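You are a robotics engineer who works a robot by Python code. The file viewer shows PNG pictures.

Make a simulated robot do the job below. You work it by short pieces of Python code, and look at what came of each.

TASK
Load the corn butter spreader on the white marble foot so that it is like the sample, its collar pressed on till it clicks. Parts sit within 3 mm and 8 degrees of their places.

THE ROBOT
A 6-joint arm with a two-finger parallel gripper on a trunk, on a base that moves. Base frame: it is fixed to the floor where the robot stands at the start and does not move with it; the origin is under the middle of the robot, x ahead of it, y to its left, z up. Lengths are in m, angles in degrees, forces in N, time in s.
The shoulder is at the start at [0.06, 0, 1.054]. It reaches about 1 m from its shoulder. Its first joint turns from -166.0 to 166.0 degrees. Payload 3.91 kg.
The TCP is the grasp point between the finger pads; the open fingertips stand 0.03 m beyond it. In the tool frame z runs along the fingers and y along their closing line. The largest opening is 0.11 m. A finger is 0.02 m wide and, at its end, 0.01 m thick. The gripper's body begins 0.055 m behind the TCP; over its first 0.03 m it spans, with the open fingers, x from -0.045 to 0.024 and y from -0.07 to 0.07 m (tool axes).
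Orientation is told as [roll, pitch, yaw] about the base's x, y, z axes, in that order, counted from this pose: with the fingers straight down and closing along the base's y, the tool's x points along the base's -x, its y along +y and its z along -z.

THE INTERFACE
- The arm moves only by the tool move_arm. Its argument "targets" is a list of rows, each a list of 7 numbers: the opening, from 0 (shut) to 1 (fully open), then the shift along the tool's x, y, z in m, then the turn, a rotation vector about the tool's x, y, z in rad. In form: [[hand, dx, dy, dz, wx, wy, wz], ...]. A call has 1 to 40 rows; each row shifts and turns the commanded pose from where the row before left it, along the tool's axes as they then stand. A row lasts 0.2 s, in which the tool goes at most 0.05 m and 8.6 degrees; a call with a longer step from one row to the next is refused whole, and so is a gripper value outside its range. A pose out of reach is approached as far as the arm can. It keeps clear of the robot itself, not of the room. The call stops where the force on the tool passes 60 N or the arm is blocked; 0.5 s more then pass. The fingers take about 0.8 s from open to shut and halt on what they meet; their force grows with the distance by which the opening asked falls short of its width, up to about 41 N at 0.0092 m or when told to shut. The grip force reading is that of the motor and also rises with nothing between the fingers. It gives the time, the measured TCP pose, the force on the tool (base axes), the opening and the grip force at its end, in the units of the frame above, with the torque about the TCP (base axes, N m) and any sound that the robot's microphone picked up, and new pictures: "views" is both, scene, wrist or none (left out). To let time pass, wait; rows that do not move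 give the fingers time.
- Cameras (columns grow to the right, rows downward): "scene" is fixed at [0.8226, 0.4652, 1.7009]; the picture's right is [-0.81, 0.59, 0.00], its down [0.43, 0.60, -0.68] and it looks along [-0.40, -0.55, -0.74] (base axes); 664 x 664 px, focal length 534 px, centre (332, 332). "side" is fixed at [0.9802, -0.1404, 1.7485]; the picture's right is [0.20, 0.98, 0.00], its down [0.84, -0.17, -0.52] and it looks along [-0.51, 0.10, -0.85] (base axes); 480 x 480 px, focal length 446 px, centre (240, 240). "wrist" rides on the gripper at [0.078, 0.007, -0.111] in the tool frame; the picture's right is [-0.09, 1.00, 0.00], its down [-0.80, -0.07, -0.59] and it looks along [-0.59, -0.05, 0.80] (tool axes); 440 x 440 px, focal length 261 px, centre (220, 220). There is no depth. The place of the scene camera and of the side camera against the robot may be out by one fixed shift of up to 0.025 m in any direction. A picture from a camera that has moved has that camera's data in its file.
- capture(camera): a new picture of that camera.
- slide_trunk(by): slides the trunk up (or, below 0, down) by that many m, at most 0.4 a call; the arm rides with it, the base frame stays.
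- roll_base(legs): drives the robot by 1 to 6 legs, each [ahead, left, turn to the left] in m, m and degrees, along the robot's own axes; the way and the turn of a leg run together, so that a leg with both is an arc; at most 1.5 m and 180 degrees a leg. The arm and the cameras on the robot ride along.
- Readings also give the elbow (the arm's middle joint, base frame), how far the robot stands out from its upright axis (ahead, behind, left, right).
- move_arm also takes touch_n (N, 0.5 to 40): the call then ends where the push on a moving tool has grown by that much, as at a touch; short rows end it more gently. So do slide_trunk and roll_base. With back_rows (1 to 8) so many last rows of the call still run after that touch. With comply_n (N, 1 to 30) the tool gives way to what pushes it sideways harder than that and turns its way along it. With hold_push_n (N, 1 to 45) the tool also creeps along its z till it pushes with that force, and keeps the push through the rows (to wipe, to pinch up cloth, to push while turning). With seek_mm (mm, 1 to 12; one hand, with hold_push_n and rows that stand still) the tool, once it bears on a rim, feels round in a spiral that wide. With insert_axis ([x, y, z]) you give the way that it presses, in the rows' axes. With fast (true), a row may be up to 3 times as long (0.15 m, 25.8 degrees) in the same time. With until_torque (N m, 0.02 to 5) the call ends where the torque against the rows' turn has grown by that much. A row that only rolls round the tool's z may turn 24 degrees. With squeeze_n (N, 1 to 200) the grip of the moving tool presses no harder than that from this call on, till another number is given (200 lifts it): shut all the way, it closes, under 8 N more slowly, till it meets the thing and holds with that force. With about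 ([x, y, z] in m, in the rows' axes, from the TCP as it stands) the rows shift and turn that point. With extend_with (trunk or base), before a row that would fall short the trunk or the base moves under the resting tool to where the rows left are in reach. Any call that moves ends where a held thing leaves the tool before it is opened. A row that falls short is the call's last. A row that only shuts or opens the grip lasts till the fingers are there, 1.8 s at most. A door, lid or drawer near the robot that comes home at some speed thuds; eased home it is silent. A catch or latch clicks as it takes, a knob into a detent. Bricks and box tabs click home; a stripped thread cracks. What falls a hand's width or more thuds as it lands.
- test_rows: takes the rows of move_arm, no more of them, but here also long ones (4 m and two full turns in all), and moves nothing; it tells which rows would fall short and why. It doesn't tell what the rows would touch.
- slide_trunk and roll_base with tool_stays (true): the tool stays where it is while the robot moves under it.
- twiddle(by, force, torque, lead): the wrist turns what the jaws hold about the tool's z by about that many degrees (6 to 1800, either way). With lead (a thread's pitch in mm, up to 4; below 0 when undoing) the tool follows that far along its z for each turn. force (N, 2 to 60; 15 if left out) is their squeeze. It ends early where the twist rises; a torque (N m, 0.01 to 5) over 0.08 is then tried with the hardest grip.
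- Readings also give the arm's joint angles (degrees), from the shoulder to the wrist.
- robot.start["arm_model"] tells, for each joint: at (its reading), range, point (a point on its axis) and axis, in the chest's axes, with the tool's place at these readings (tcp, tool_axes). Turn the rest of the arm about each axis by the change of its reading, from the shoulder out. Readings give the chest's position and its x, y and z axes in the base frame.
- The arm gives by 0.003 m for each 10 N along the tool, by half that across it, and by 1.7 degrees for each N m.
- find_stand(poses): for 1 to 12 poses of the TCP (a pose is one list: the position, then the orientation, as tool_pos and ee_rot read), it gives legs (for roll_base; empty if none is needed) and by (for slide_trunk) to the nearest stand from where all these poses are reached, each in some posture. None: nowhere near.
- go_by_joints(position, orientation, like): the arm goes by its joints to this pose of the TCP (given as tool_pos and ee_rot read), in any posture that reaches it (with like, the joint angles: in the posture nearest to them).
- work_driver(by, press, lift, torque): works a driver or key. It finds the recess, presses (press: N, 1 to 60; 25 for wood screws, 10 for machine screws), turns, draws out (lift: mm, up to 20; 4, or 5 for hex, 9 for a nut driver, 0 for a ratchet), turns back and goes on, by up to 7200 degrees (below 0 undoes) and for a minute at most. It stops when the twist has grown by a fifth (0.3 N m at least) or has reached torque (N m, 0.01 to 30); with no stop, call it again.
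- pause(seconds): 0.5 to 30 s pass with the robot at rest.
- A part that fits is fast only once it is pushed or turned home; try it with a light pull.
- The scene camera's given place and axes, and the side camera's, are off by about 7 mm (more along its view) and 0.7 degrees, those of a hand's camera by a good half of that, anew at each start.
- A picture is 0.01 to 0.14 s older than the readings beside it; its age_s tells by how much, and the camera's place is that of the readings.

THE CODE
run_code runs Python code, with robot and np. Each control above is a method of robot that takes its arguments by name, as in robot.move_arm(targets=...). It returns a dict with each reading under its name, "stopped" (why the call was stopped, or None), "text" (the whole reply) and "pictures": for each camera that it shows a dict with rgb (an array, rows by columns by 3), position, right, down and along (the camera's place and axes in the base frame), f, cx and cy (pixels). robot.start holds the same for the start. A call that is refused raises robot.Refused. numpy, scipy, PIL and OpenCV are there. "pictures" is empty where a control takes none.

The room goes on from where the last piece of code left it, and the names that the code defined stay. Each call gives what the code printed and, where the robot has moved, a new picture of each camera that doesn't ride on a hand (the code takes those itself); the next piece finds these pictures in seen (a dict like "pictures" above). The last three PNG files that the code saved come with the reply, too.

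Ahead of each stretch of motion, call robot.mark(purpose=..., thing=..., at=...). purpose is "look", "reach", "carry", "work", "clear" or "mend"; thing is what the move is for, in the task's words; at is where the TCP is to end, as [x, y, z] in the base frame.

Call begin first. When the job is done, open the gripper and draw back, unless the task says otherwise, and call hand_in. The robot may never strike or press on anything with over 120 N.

Request:
begin()

```text
The code runs in /workdir/runs/start0.
clock: 0.0
tool_pos: [0.2162, 0.2894, 1.1473]
ee_rot: [-0.1, -0.1, 0.1]
ft_force: [-0.5, -0.7, 0.2]
moment: [0.02, 0.03, 0.04]
gripper_width: 0.1103
finger_force: 0.1
joint angles: [-73.0, 4.5, 0.0, 99.1, 0.0, 76.4, 73.0]
elbow: [0.053, -0.0126, 1.485]
trunk travel left (down, up): [-0.469, 0.071]
robot x, y, heading: [0.0036, 0.0018, -0.2]
stands out: [0.28, 0.28, 0.36, 0.28]
chest position: [0.0004, 0.0017, 1.0521]
chest axes: [[1.0, 0.0, 0.0002], [0.0, 1.0, -0.0006], [-0.0002, 0.0006, 1.0]]
at 0 s; pictures: scene, side
```

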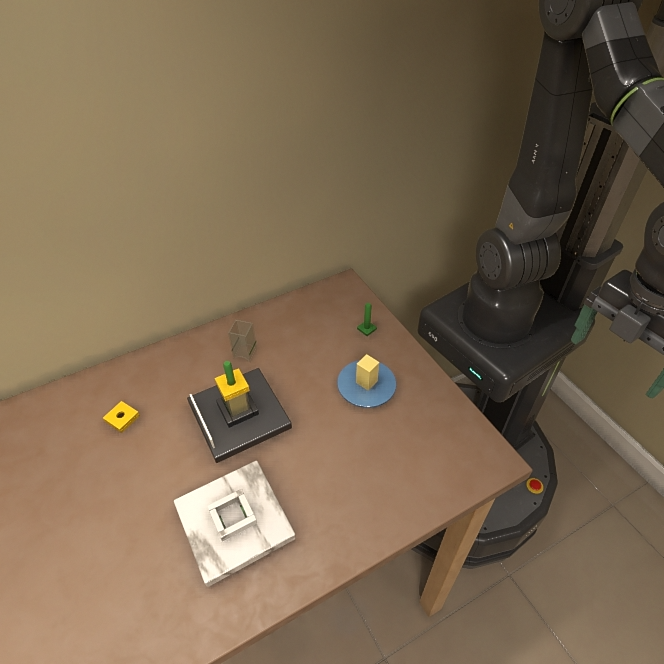

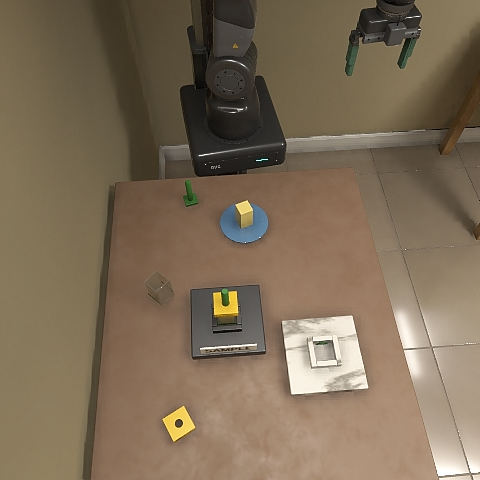

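```python
from PIL import Image
import json
print(robot.start.keys())
for k,v in robot.start.items():
    if k not in('pictures',): print(k, v)
P=robot.start['pictures']
for k,v in P.items():
    print(k,{a:b for a,b in v.items() if a!='rgb'})
def crop(p,box,s,name):
    im=Image.fromarray(p['rgb'] if isinstance(p,dict) else p).crop(box)
    im=im.resize((im.width*s,im.height*s),Image.BICUBIC); im.save(name)
crop(P['scene'],(170,290,410,470),5,'a.png')
crop(P['side'],(130,170,380,450),4,'b.png')
crop(P['scene'],(160,440,320,600),6,'c.png')
```

```text
dict_keys(['stopped', 'text', 'clock', 'tool_pos', 'ee_rot', 'ft_force', 'moment', 'gripper_width', 'finger_force', 'joint angles', 'elbow', 'trunk travel left (down, up)', 'robot x, y, heading', 'stands out', 'chest position', 'chest axes', 'pictures', 'arm_model'])
stopped None
text clock: 0.0
tool_pos: [0.2162, 0.2894, 1.1473]
ee_rot: [-0.1, -0.1, 0.1]
ft_force: [-0.5, -0.7, 0.2]
moment: [0.02, 0.03, 0.04]
gripper_width: 0.1103
finger_force: 0.1
joint angles: [-73.0, 4.5, 0.0, 99.1, 0.0, 76.4, 73.0]
elbow: [0.053, -0.0126, 1.485]
trunk travel left (down, up): [-0.469, 0.071]
robot x, y, heading: [0.0036, 0.0018, -0.2]
stands out: [0.28, 0.28, 0.36, 0.28]
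chest position: [0.0004, 0.0017, 1.0521]
chest axes: [[1.0, 0.0, 0.0002], [0.0, 1.0, -0.0006], [-0.0002, 0.0006, 1.0]]
clock 0.0
tool_pos [0.2162, 0.2894, 1.1473]
ee_rot [-0.1, -0.1, 0.1]
ft_force [-0.5, -0.7, 0.2]
moment [0.02, 0.03, 0.04]
gripper_width 0.1103
finger_force 0.1
joint angles [-73.0, 4.5, 0.0, 99.1, 0.0, 76.4, 73.0]
elbow [0.053, -0.0126, 1.485]
trunk travel left (down, up) [-0.469, 0.071]
robot x, y, heading [0.0036, 0.0018, -0.2]
stands out [0.28, 0.28, 0.36, 0.28]
chest position [0.0004, 0.0017, 1.0521]
chest axes [[1.0, 0.0, 0.0002], [0.0, 1.0, -0.0006], [-0.0002, 0.0006, 1.0]]
arm_model {'at': [-73.05, 4.52, 0.0, 99.13, 0.0, 76.35, 73.04], 'range': [[-164.0, 164.0], [-84.0, 118.0], [0.0, 0.0], [2.0, 152.0], [-164.0, 164.0], [-115.0, 115.0], [-172.0, 172.0]], 'point': [[0.0602, -0.0005, -0.1799], [0.0602, -0.0007, 0.0001], [0.0632, 0.009, 0.1287], [0.0557, -0.0162, 0.4327], [0.0849, 0.0796, 0.357], [0.2165, 0.2882, 0.2993], [0.2165, 0.2883, 0.2293]], 'axis': [[-0.0002, 0.0006, -1.0], [-0.9565, 0.2916, 0.0004], [0.0, 0.0, 0.0], [-0.9565, 0.2916, 0.0004], [0.2833, 0.9297, -0.2354], [-0.9565, 0.2916, 0.0004], [-0.0002, 0.0006, -1.0]], 'slides': [False, False, False, False, False, False, False], 'tcp': [0.2165, 0.2884, 0.0943], 'tool_axes': [[-1.0, -0.0001, 0.0002], [-0.0001, 1.0, 0.0006], [-0.0002, 0.0006, -1.0]]}
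scene {'position': array([0.8226, 0.4652, 1.7009]), 'right': array([-0.8084,  0.5886,  0.    ]), 'down': array([ 0.4335,  0.5953, -0.6765]), 'along': array([-0.3982, -0.5469, -0.7364]), 'f': 533.9, 'cx': 332.0, 'cy': 332.0, 'age_s': 0.112}
wrist {'position': array([0.1364, 0.2969, 1.2597]), 'right': array([ 8.730e-02,  9.961e-01, -9.000e-04]), 'down': array([ 0.8005, -0.0697,  0.5953]), 'along': array([ 0.5929, -0.0527, -0.8035]), 'f': 260.9, 'cx': 220.0, 'cy': 220.0, 'age_s': 0.108}
side {'position': array([ 0.9802, -0.1404,  1.7485]), 'right': array([0.1959, 0.9806, 0.    ]), 'down': array([ 0.8362, -0.1671, -0.5224]), 'along': array([-0.5122,  0.1024, -0.8527]), 'f': 446.1, 'cx': 240.0, 'cy': 240.0, 'age_s': 0.127}
at 0 s; pictures: a.png, b.png, c.png
```

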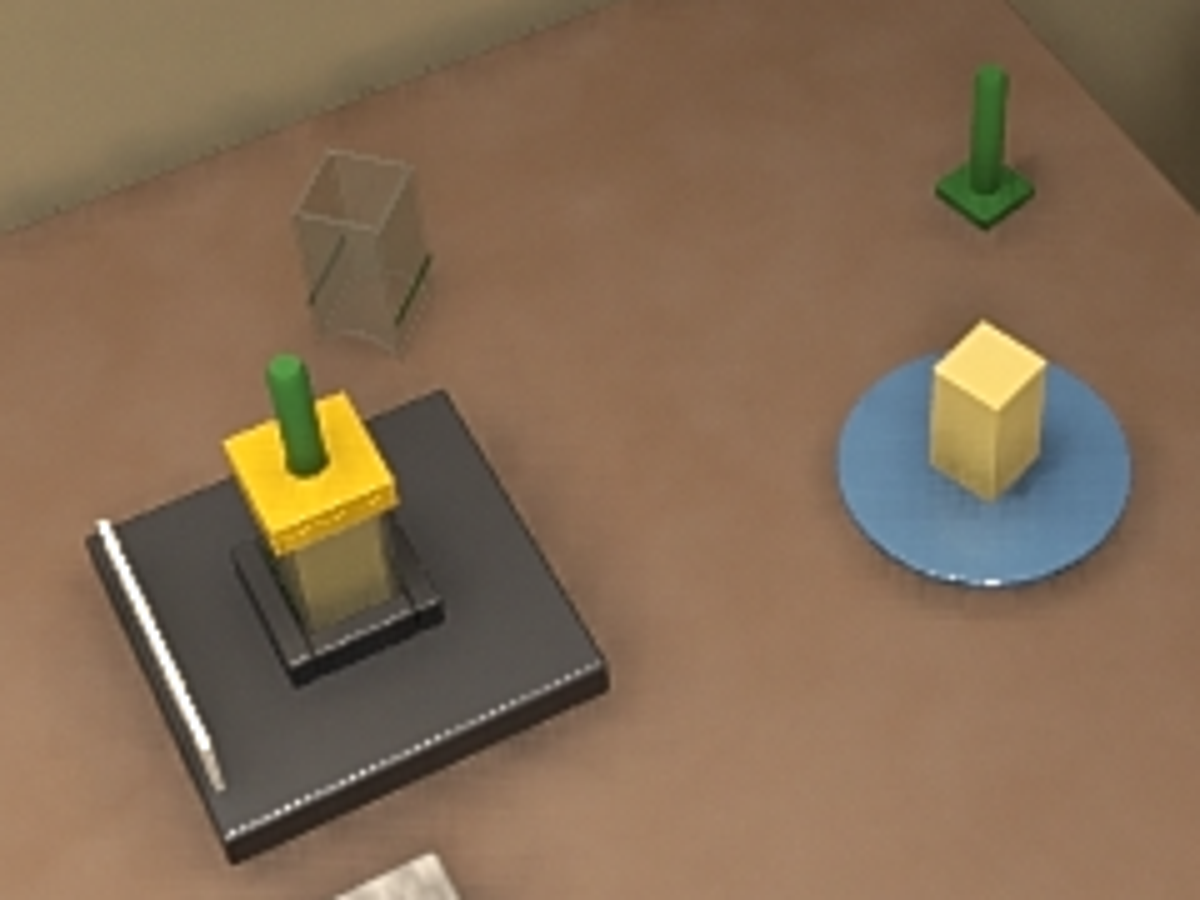

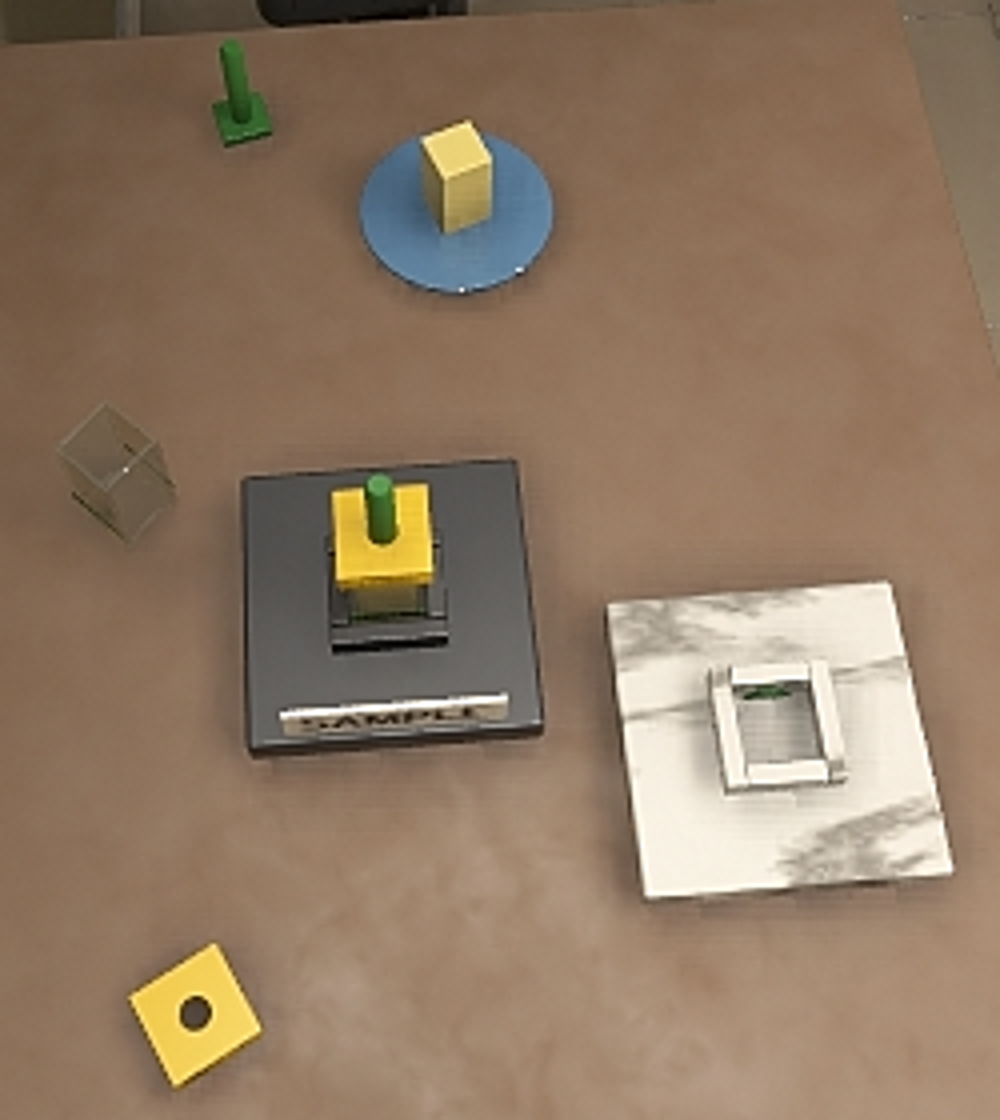

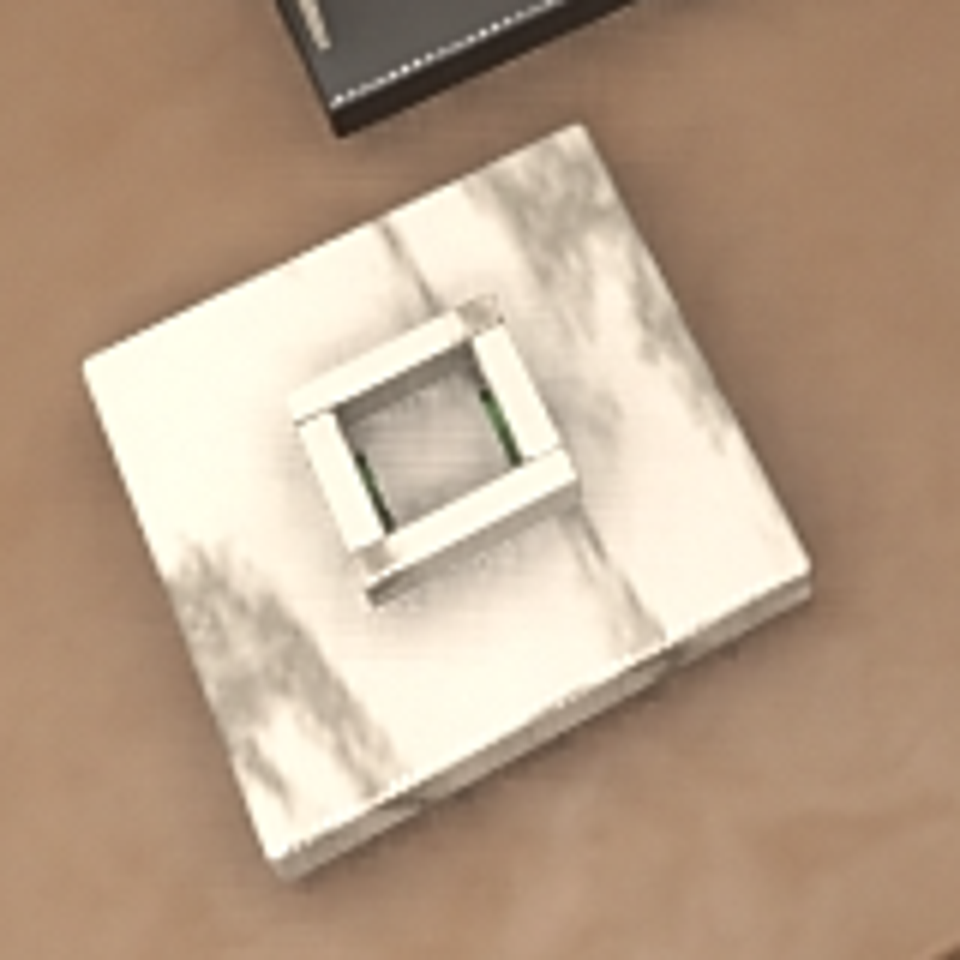

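```python
def avg(cam,n=8):
    ims=[];p=None
    for i in range(n):
        r=robot.capture(camera=cam); p=r['pictures'][cam]; ims.append(p['rgb'].astype(float))
    p=dict(p); p['rgb']=np.clip(np.mean(ims,0)+.5,0,255).astype(np.uint8); p['clock']=r.get('clock'); return p
S0=avg('scene');D0=avg('side');W0=avg('wrist',2)
print(S0['clock'],D0['clock'])
def crop(p,box,s,name=None,gain=1):
    a=p['rgb'] if isinstance(p,dict) else p
    im=Image.fromarray(np.clip(a.astype(float)*gain,0,255).astype(np.uint8)).crop(box)
    im=im.resize((im.width*s,im.height*s),Image.LANCZOS)
    if name: im.save(name)
    return im
def side_by(ims,name):
    W=sum(i.width for i in ims);H=max(i.height for i in ims)
    o=Image.new('RGB',(W,H));x=0
    for i in ims:o.paste(i,(x,0));x+=i.width
    o.save(name)
side_by([crop(S0,(220,312,268,368),14,gain=1.5),crop(D0,(138,262,186,318),14,gain=1.5)],'a.png')
side_by([crop(S0,(208,354,264,434),12,gain=1.5),crop(D0,(200,274,256,354),12,gain=1.5)],'b.png')
crop(W0,(0,0,440,440),2,'c.png')
```

```text
None None
at 0 s; pictures: a.png, b.png, c.png
```

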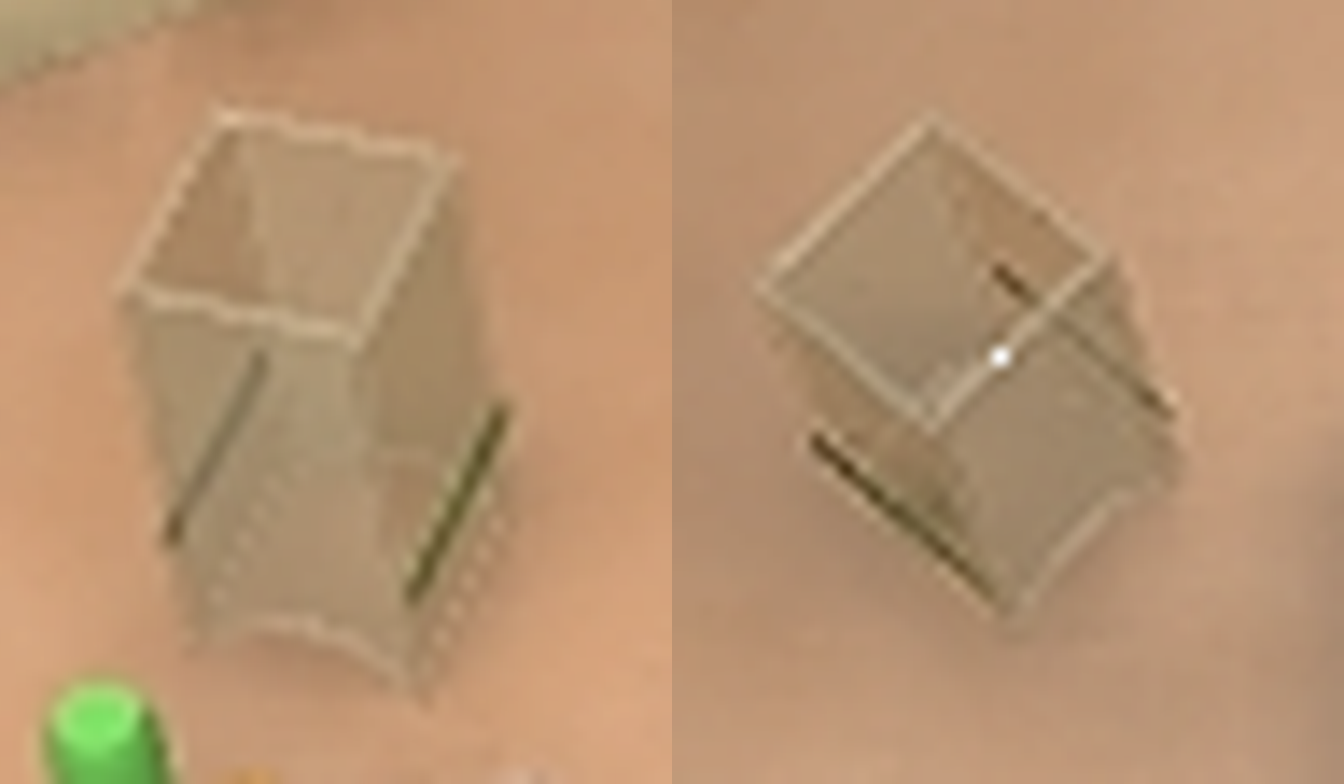

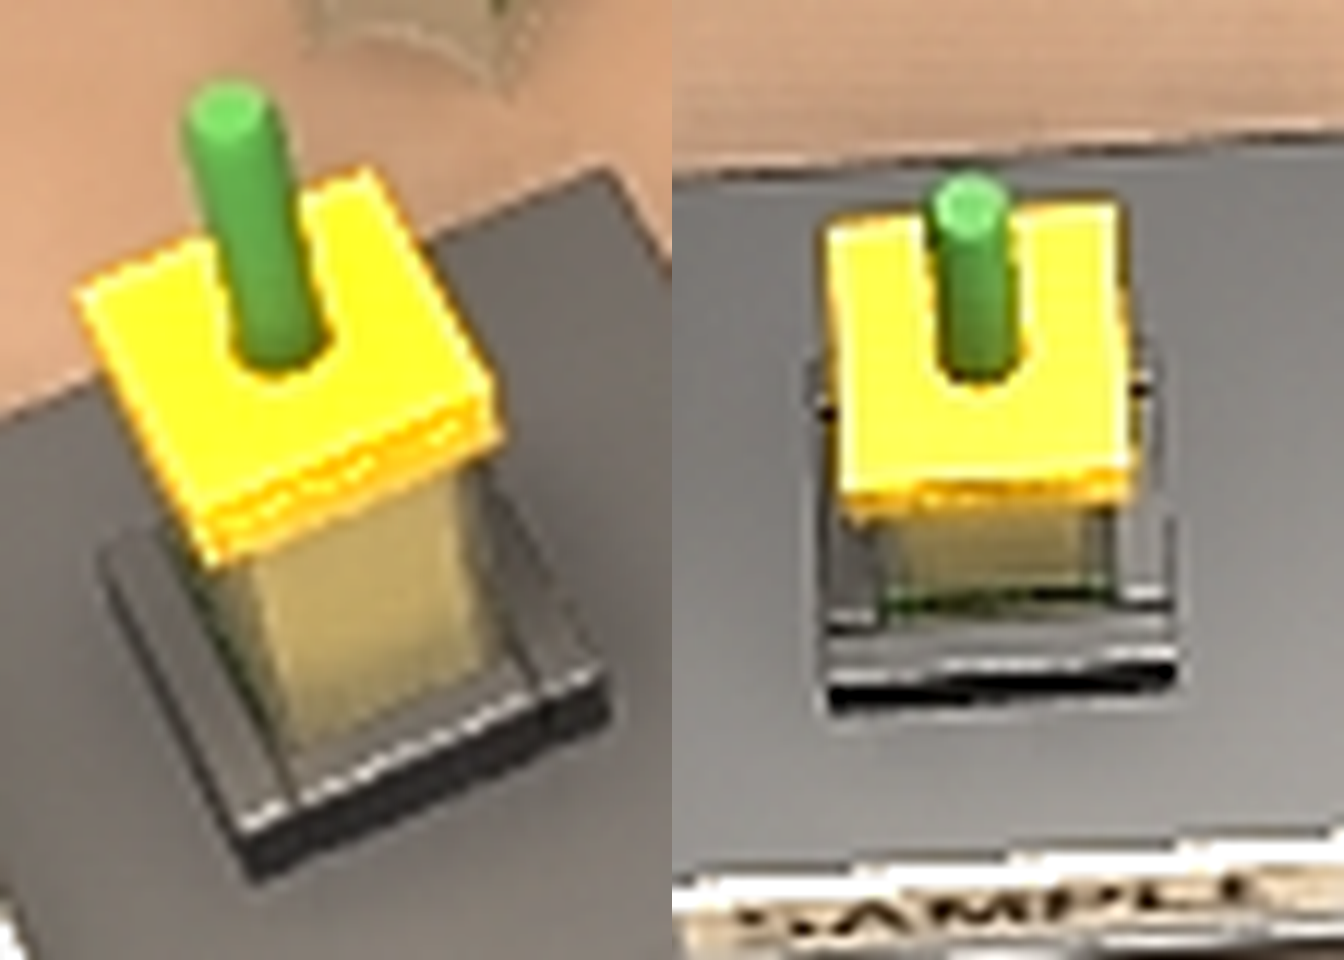

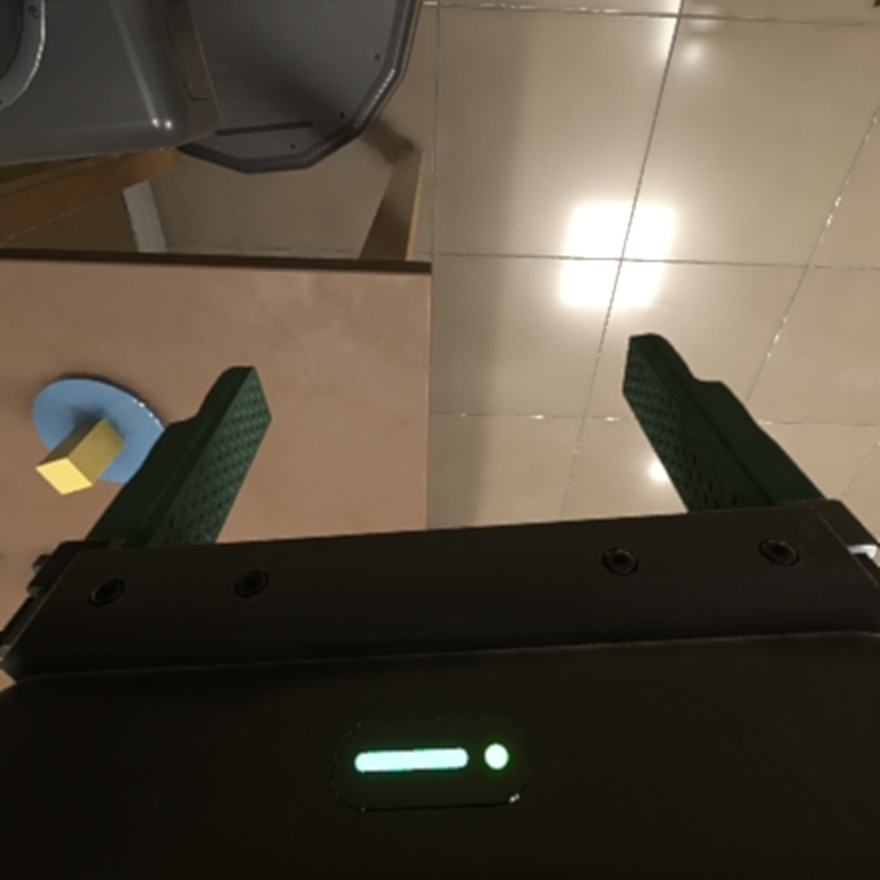

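```python
side_by([crop(S0,(96,392,146,440),14),crop(D0,(154,400,204,448),14)],'a.png')
side_by([crop(S0,(200,482,266,548),11,gain=.9),crop(D0,(292,318,358,384),11,gain=.9)],'b.png')
side_by([crop(S0,(334,296,400,412),9,gain=1.1),crop(D0,(174,172,274,250),9,gain=1.1)],'c.png')
```

```text
at 0 s; pictures: a.png, b.png, c.png
```

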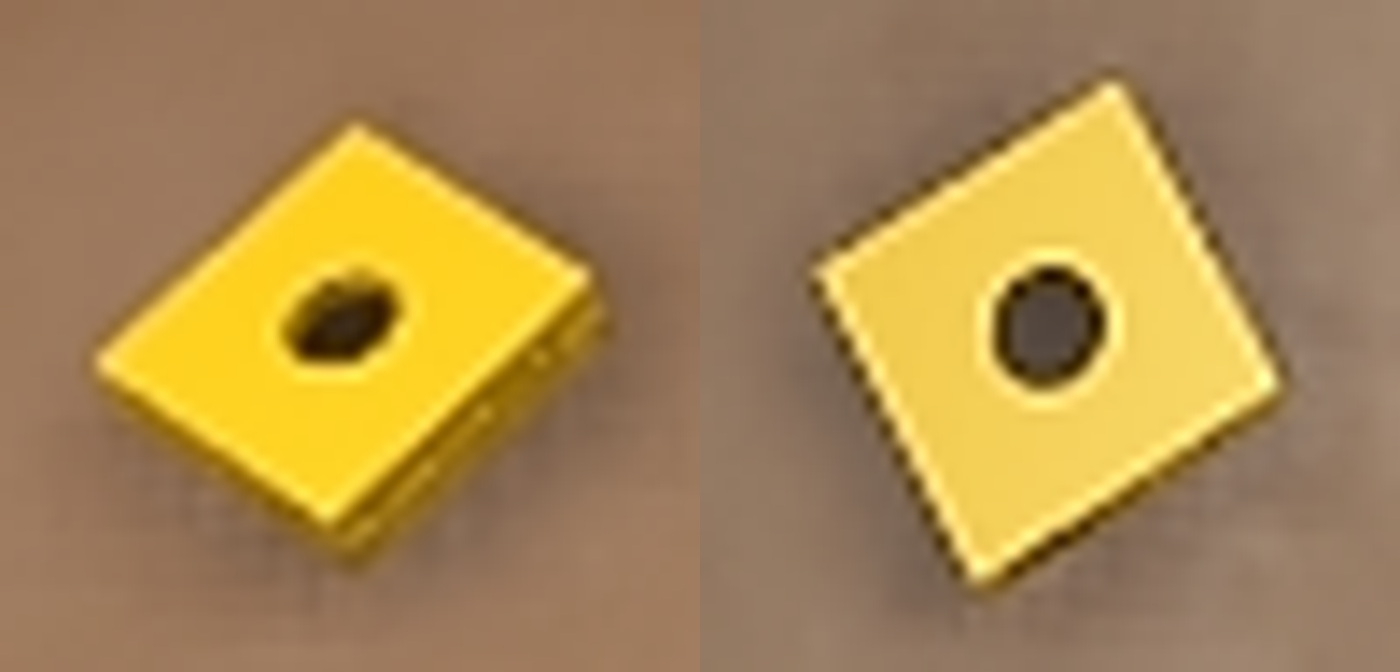

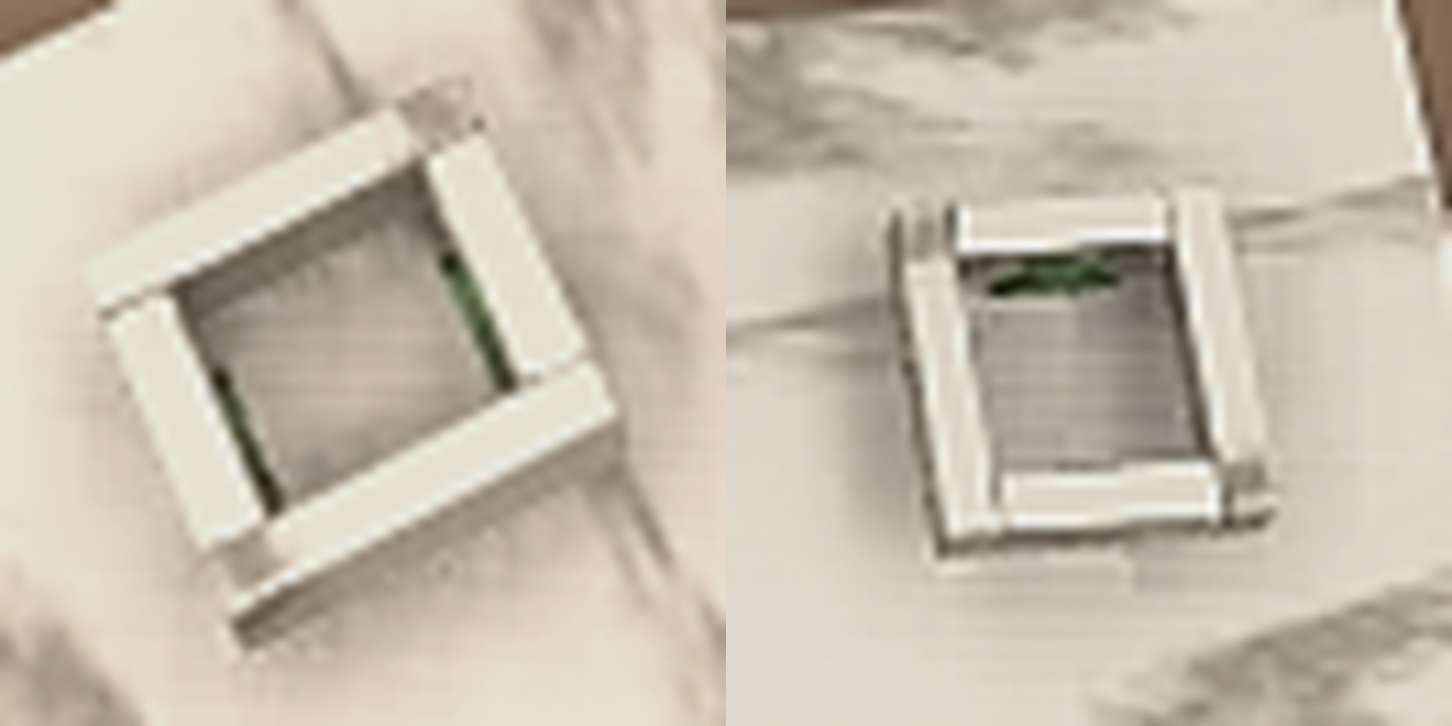

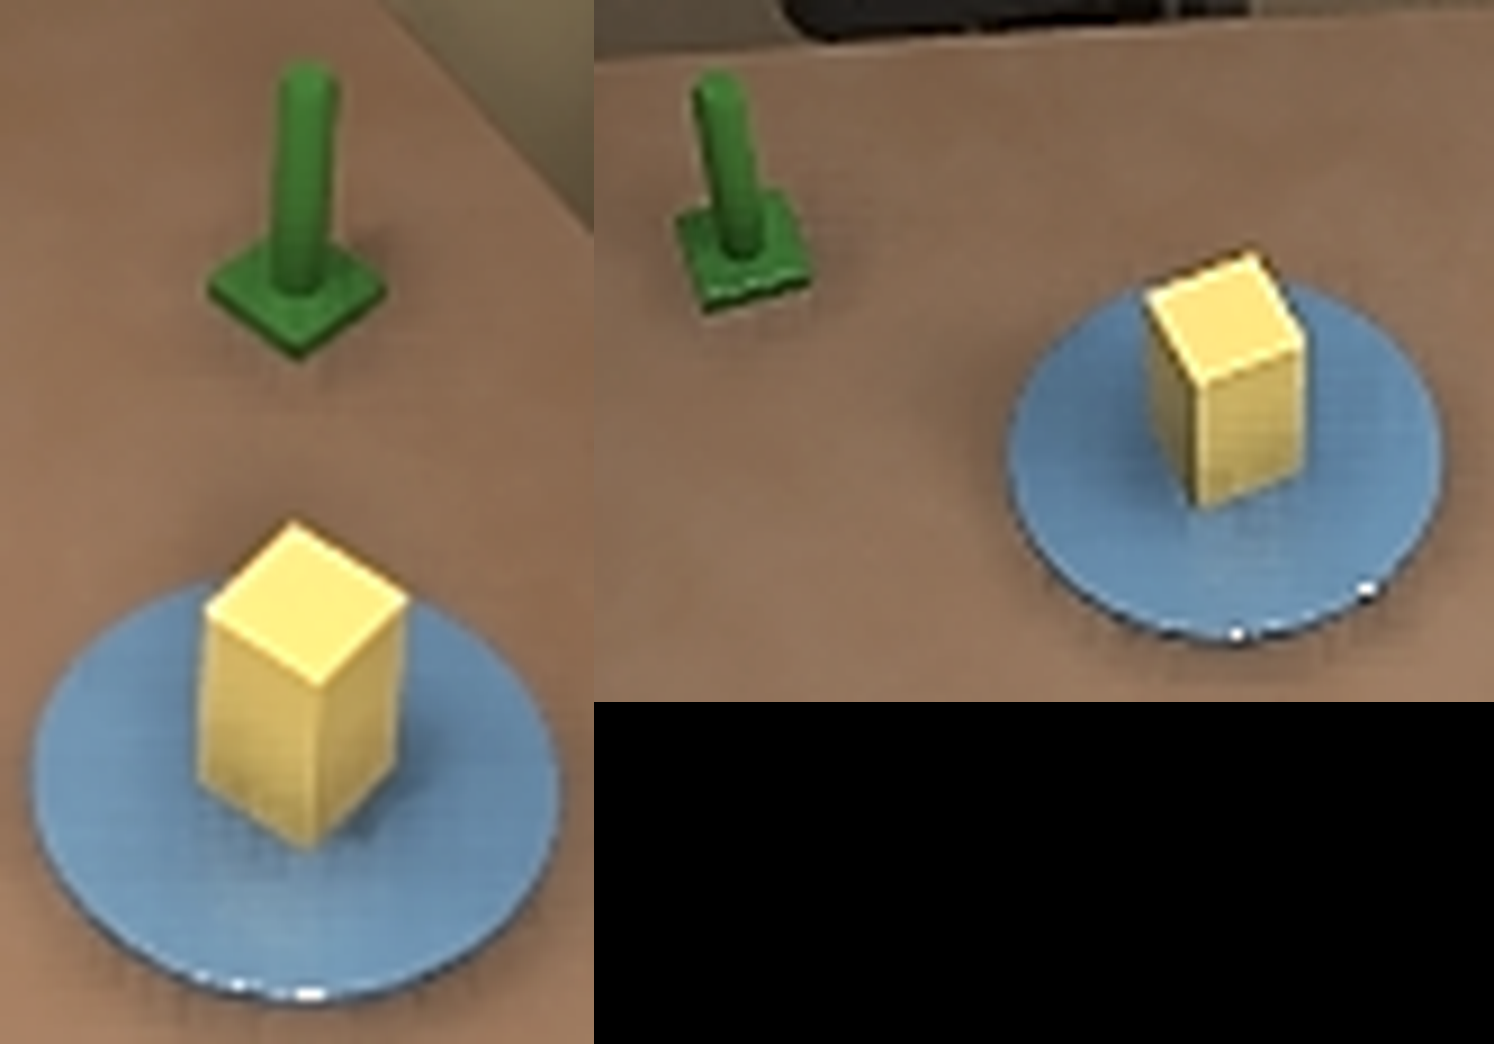

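```python
from scipy.spatial.transform import Rotation as Rot
from scipy.optimize import least_squares
np.set_printoptions(precision=4,suppress=True,linewidth=150)
def ray(c,uv):
    d=c['along']+c['right']*(uv[0]-c['cx'])/c['f']+c['down']*(uv[1]-c['cy'])/c['f']
    return np.array(c['position']),d/np.linalg.norm(d)
def proj(c,X):
    d=np.asarray(X,float)-c['position']; z=d@c['along']
    return np.stack([c['cx']+c['f']*(d@c['right'])/z,c['cy']+c['f']*(d@c['down'])/z],-1)
def tri(obs):
    A=np.zeros((3,3));b=np.zeros(3)
    for c,uv in obs:
        o,d=ray(c,uv);M=np.eye(3)-np.outer(d,d);A+=M;b+=M@o
    X=np.linalg.solve(A,b)
    return X,[np.round(proj(c,X)-uv,1) for c,uv in obs]
def onz(c,uv,z):
    o,d=ray(c,uv);return o+d*(z-o[2])/d[2]
def px(org,s,xy,xoff=0): return np.array([org[0]+(xy[0]-xoff)/s,org[1]+xy[1]/s])
pts={}
def add(name,so,ss,sl,do,ds,dl,xoff):
    for i,(a,b) in enumerate(zip(sl,dl)):
        pts[f'{name}{i}']={'scene':px(so,ss,a),'side':px(do,ds,b,xoff)}
add('sleeve',(220,312),14,[(220,108),(459,158),(360,342),(122,288)],(138,262),14,[(757,287),(933,117),(1110,262),(930,428)],672)
add('collar',(96,392),14,[(358,117),(597,272),(331,533),(90,365)],(154,400),14,[(810,270),(1117,72),(1288,388),(977,592)],700)
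add('sockin',(200,482),11,[(422,160),(529,385),(273,522),(171,292)],(292,318),11,[(957,254),(1173,239),(1216,458),(996,473)],726)
add('butter',(334,296),9,[(293,519),(411,599),(318,685),(204,608)],(174,172),9,[(1143,293),(1253,253),(1306,340),(1197,383)],594)
add('butterbot',(334,296),9,[(311,853)],(174,172),9,[(1304,471)],594)
add('pushtop',(334,296),9,[(310,81)],(174,172),9,[(717,88)],594)
add('pushplate',(334,296),9,[(388,282),(299,343),(208,283)],(174,172),9,[(785,187),(811,270),(704,298)],594)
add('scollar',(208,354),12,[(369,165),(496,382),(202,520),(72,293)],(200,274),12,[(824,218),(1121,200),(1136,468),(838,490)],672)
add('spush',(208,354),12,[(229,108)],(200,274),12,[(969,203)],672)
add('marble',(160,440),6,[(581,123),(812,566),(273,863),(82,364)],(130,170),4,[(608,604),(890,582),(953,873),(645,897)],0)
for k,v in pts.items():
    X,e=tri([(S0,v['scene']),(D0,v['side'])]);print(k,X,e)
side_by([crop(S0,(560,280,664,410),7,gain=1.5),crop(D0,(330,0,434,90),7,gain=1.5)],'a.png')
```

```text
sleeve0 [ 0.5413 -0.2553  0.9201] [array([-0.9,  1.1]), array([-0.4, -1.3])]
sleeve1 [ 0.5179 -0.2271  0.9192] [array([-0.8,  1.1]), array([-0.4, -1.2])]
sleeve2 [ 0.5475 -0.2038  0.9199] [array([-0.8,  1.1]), array([-0.4, -1.2])]
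sleeve3 [ 0.5695 -0.2325  0.9202] [array([-0.8,  1. ]), array([-0.4, -1.1])]
collar0 [ 0.8005 -0.2559  0.855 ] [array([-1.1,  1.1]), array([-0.5, -1.4])]
collar1 [ 0.7837 -0.2119  0.8557] [array([-1.,  1.]), array([-0.5, -1.2])]
collar2 [ 0.8279 -0.1949  0.8539] [array([-1.1,  1. ]), array([-0.5, -1.3])]
collar3 [ 0.8445 -0.2386  0.8544] [array([-1.2,  1.1]), array([-0.5, -1.4])]
sockin0 [0.718  0.0605 0.8799] [array([-0.9,  1.1]), array([-0.5, -1. ])]
sockin1 [0.7228 0.0998 0.8802] [array([-1.1,  1.3]), array([-0.5, -1.1])]
sockin2 [0.7623 0.0954 0.879 ] [array([-1.3,  1.4]), array([-0.7, -1.3])]
sockin3 [0.7576 0.0563 0.8788] [array([-1.1,  1.2]), array([-0.5, -1.1])]
butter0 [ 0.3794 -0.0329  0.9138] [array([-0.8,  1.1]), array([-0.3, -1. ])]
butter1 [ 0.3715 -0.0023  0.9119] [array([-0.6,  0.9]), array([-0.3, -0.9])]
butter2 [0.4026 0.0051 0.9136] [array([-0.6,  0.9]), array([-0.2, -0.8])]
butter3 [ 0.4097 -0.0248  0.9137] [array([-0.7,  1.1]), array([-0.3, -1. ])]
butterbot0 [0.402  0.0058 0.8538] [array([-0.9,  1.3]), array([-0.4, -1.2])]
pushtop0 [ 0.2962 -0.131   0.9192] [array([-0.6,  0.9]), array([-0.3, -0.9])]
pushplate0 [ 0.2799 -0.1164  0.8529] [array([-0.7,  1.1]), array([-0.3, -1. ])]
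pushplate1 [ 0.3097 -0.1136  0.8528] [array([-0.7,  1.1]), array([-0.3, -1.1])]
pushplate2 [ 0.313  -0.1437  0.8507] [array([-0.5,  0.7]), array([-0.2, -0.7])]
scollar0 [ 0.605  -0.1208  0.9486] [array([-0.6,  0.8]), array([-0.3, -0.8])]
scollar1 [ 0.6113 -0.0728  0.9503] [array([-0.9,  1.2]), array([-0.4, -1.2])]
scollar2 [ 0.6564 -0.0791  0.9465] [array([-0.9,  1. ]), array([-0.4, -1.1])]
scollar3 [ 0.6519 -0.1264  0.9475] [array([-0.6,  0.7]), array([-0.3, -0.8])]
spush0 [ 0.6315 -0.1     1.0016] [array([-0.7,  0.9]), array([-0.3, -1. ])]
marble0 [0.6576 0.0128 0.8627] [array([-1.1,  1.3]), array([-0.5, -1.3])]
marble1 [0.6752 0.1612 0.8641] [array([-1.3,  1.6]), array([-0.6, -1.3])]
marble2 [0.8236 0.1433 0.8612] [array([-1.4,  1.6]), array([-0.7, -1.3])]
marble3 [ 0.8057 -0.0057  0.8608] [array([-1.,  1.]), array([-0.5, -1.1])]
at 0 s; pictures: a.png
```

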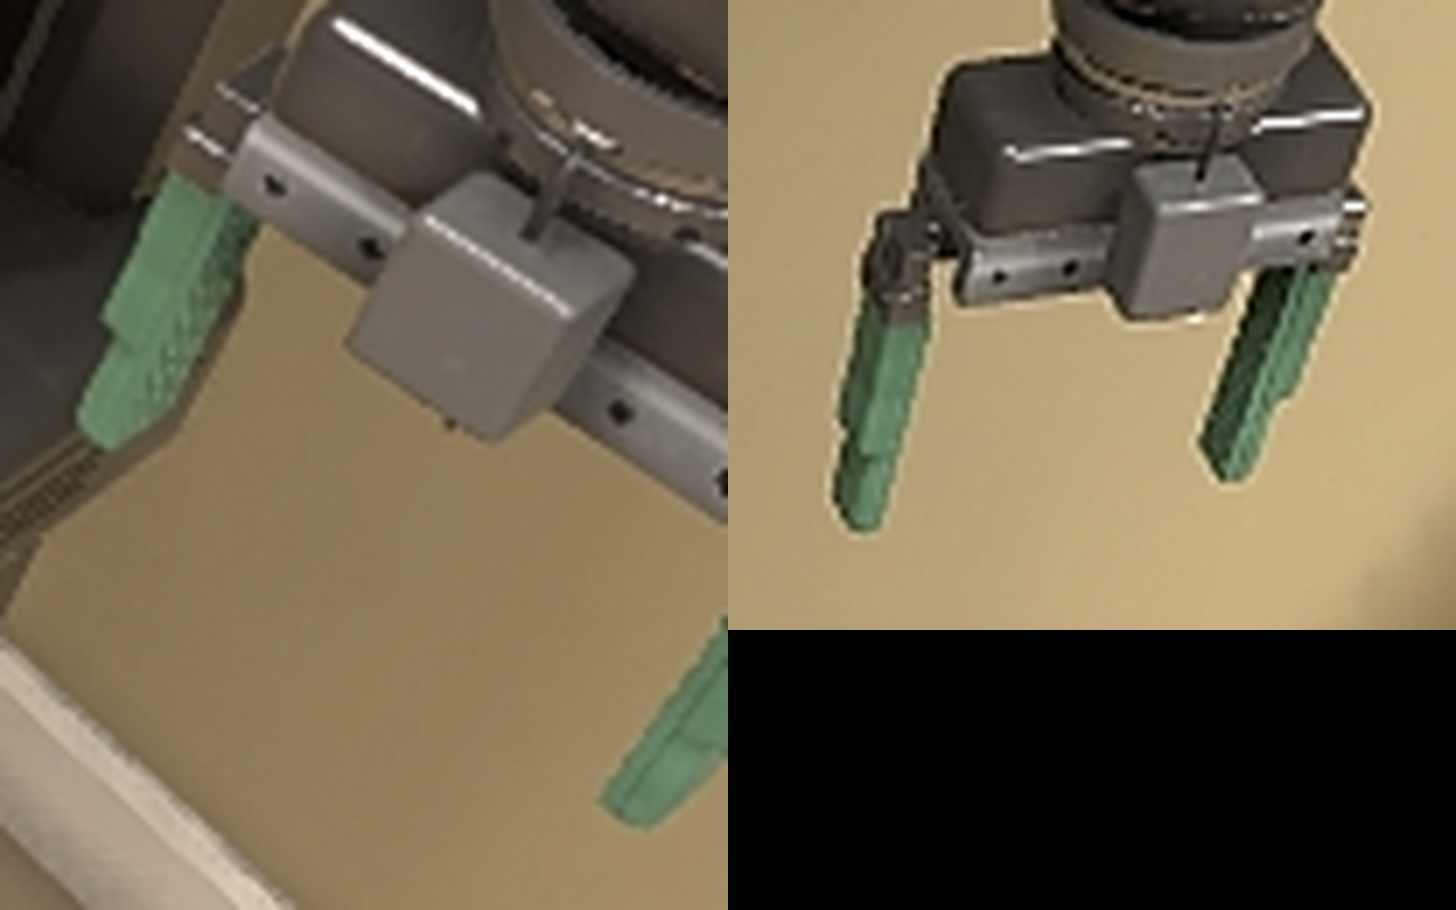

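```python
from PIL import ImageDraw
R0=np.array([[-1,0,0],[0,1,0],[0,0,-1.]])
def Rtool(rpy): return Rot.from_euler('xyz',rpy,degrees=True).as_matrix()@R0
def box_edges(c,R,h):
    V=np.array([[i,j,k] for i in(-1,1) for j in(-1,1) for k in(-1,1)])*np.array(h)
    V=V@R.T+c
    return [(V[a],V[b]) for a in range(8) for b in range(a+1,8) if bin(a^b).count('1')==1]
def finger_edges(r):
    R=Rtool(r['ee_rot']);p=np.array(r['tool_pos']);w=r['gripper_width'];E=[]
    for s in(-1,1): E+=box_edges(p+R@np.array([0,s*(w/2+.005),0.0]),R,(.01,.005,.03))
    return E
def overlay(c,E,box,s,gain=1,col=(255,0,0)):
    im=crop(c,box,s,gain=gain);d=ImageDraw.Draw(im)
    for a,b in E:
        a=(proj(c,a)-box[:2])*s;b=(proj(c,b)-box[:2])*s
        d.line([tuple(a),tuple(b)],fill=col,width=1)
    return im
r0=robot.start;E=finger_edges(r0)
side_by([overlay(S0,E,(560,280,664,410),7,gain=1.5),overlay(D0,E,(330,0,434,90),7,gain=1.5)],'a.png')
overlay(W0,E,(0,110,440,300),4,gain=1.5).save('b.png')
crop(W0,(5,180,95,260),12,'c.png')
```

```text
at 0 s; pictures: a.png, b.png, c.png
```

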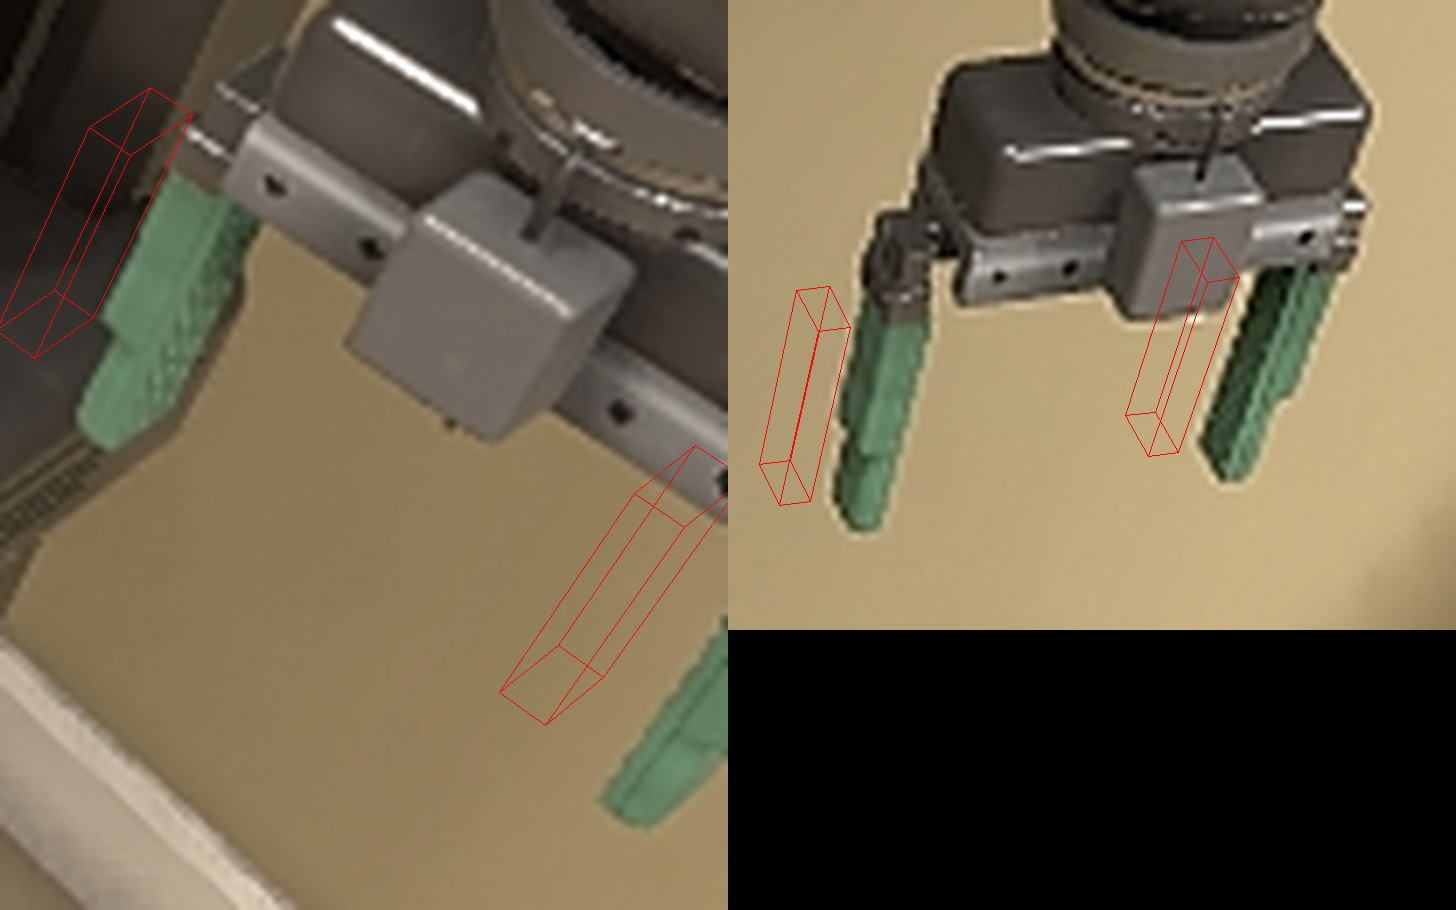

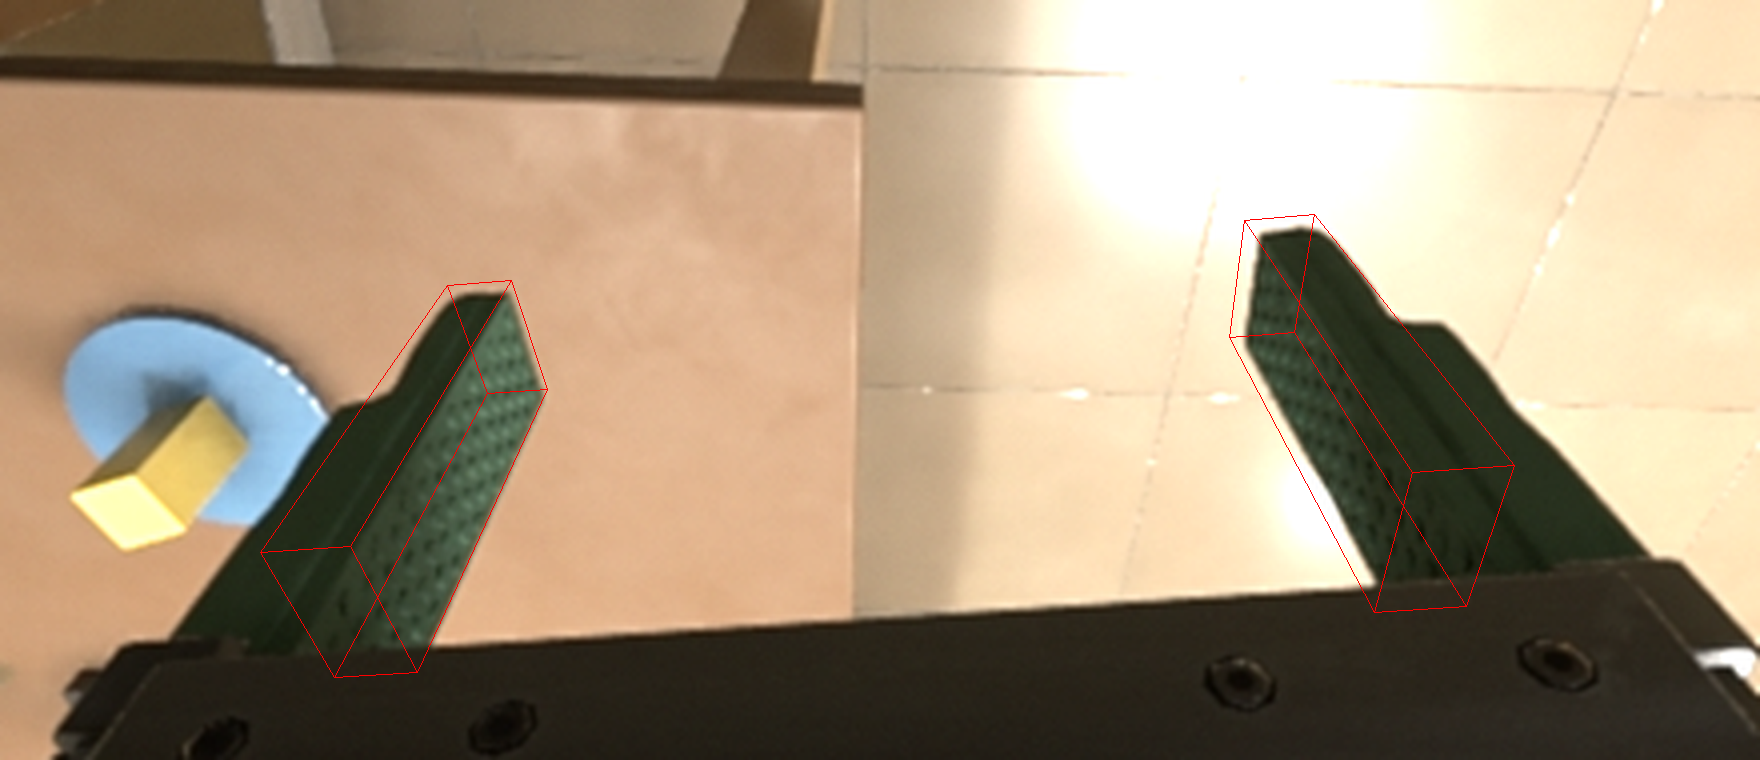

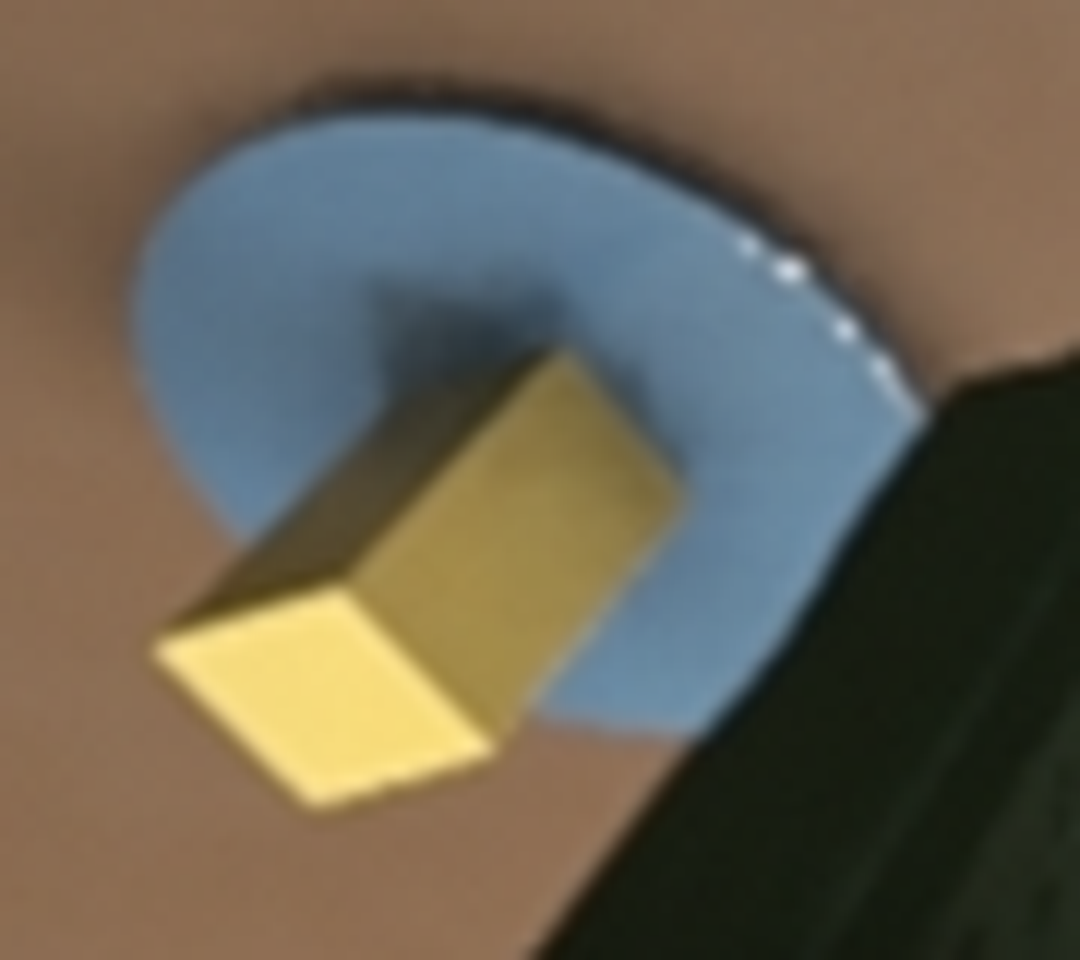

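```python
side_by([crop(S0,(515,455,545,485),12),crop(D0,(342,153,372,183),12),crop(W0,(200,122,230,152),12)],'a.png')
side_by([crop(S0,(335,253,365,283),12),crop(D0,(101,167,131,197),12)],'b.png')
side_by([crop(S0,(180,360,300,470),6,gain=1.4),crop(D0,(180,275,280,370),7,gain=1.4)],'c.png')
```

```text
at 0 s; pictures: a.png, b.png, c.png
```

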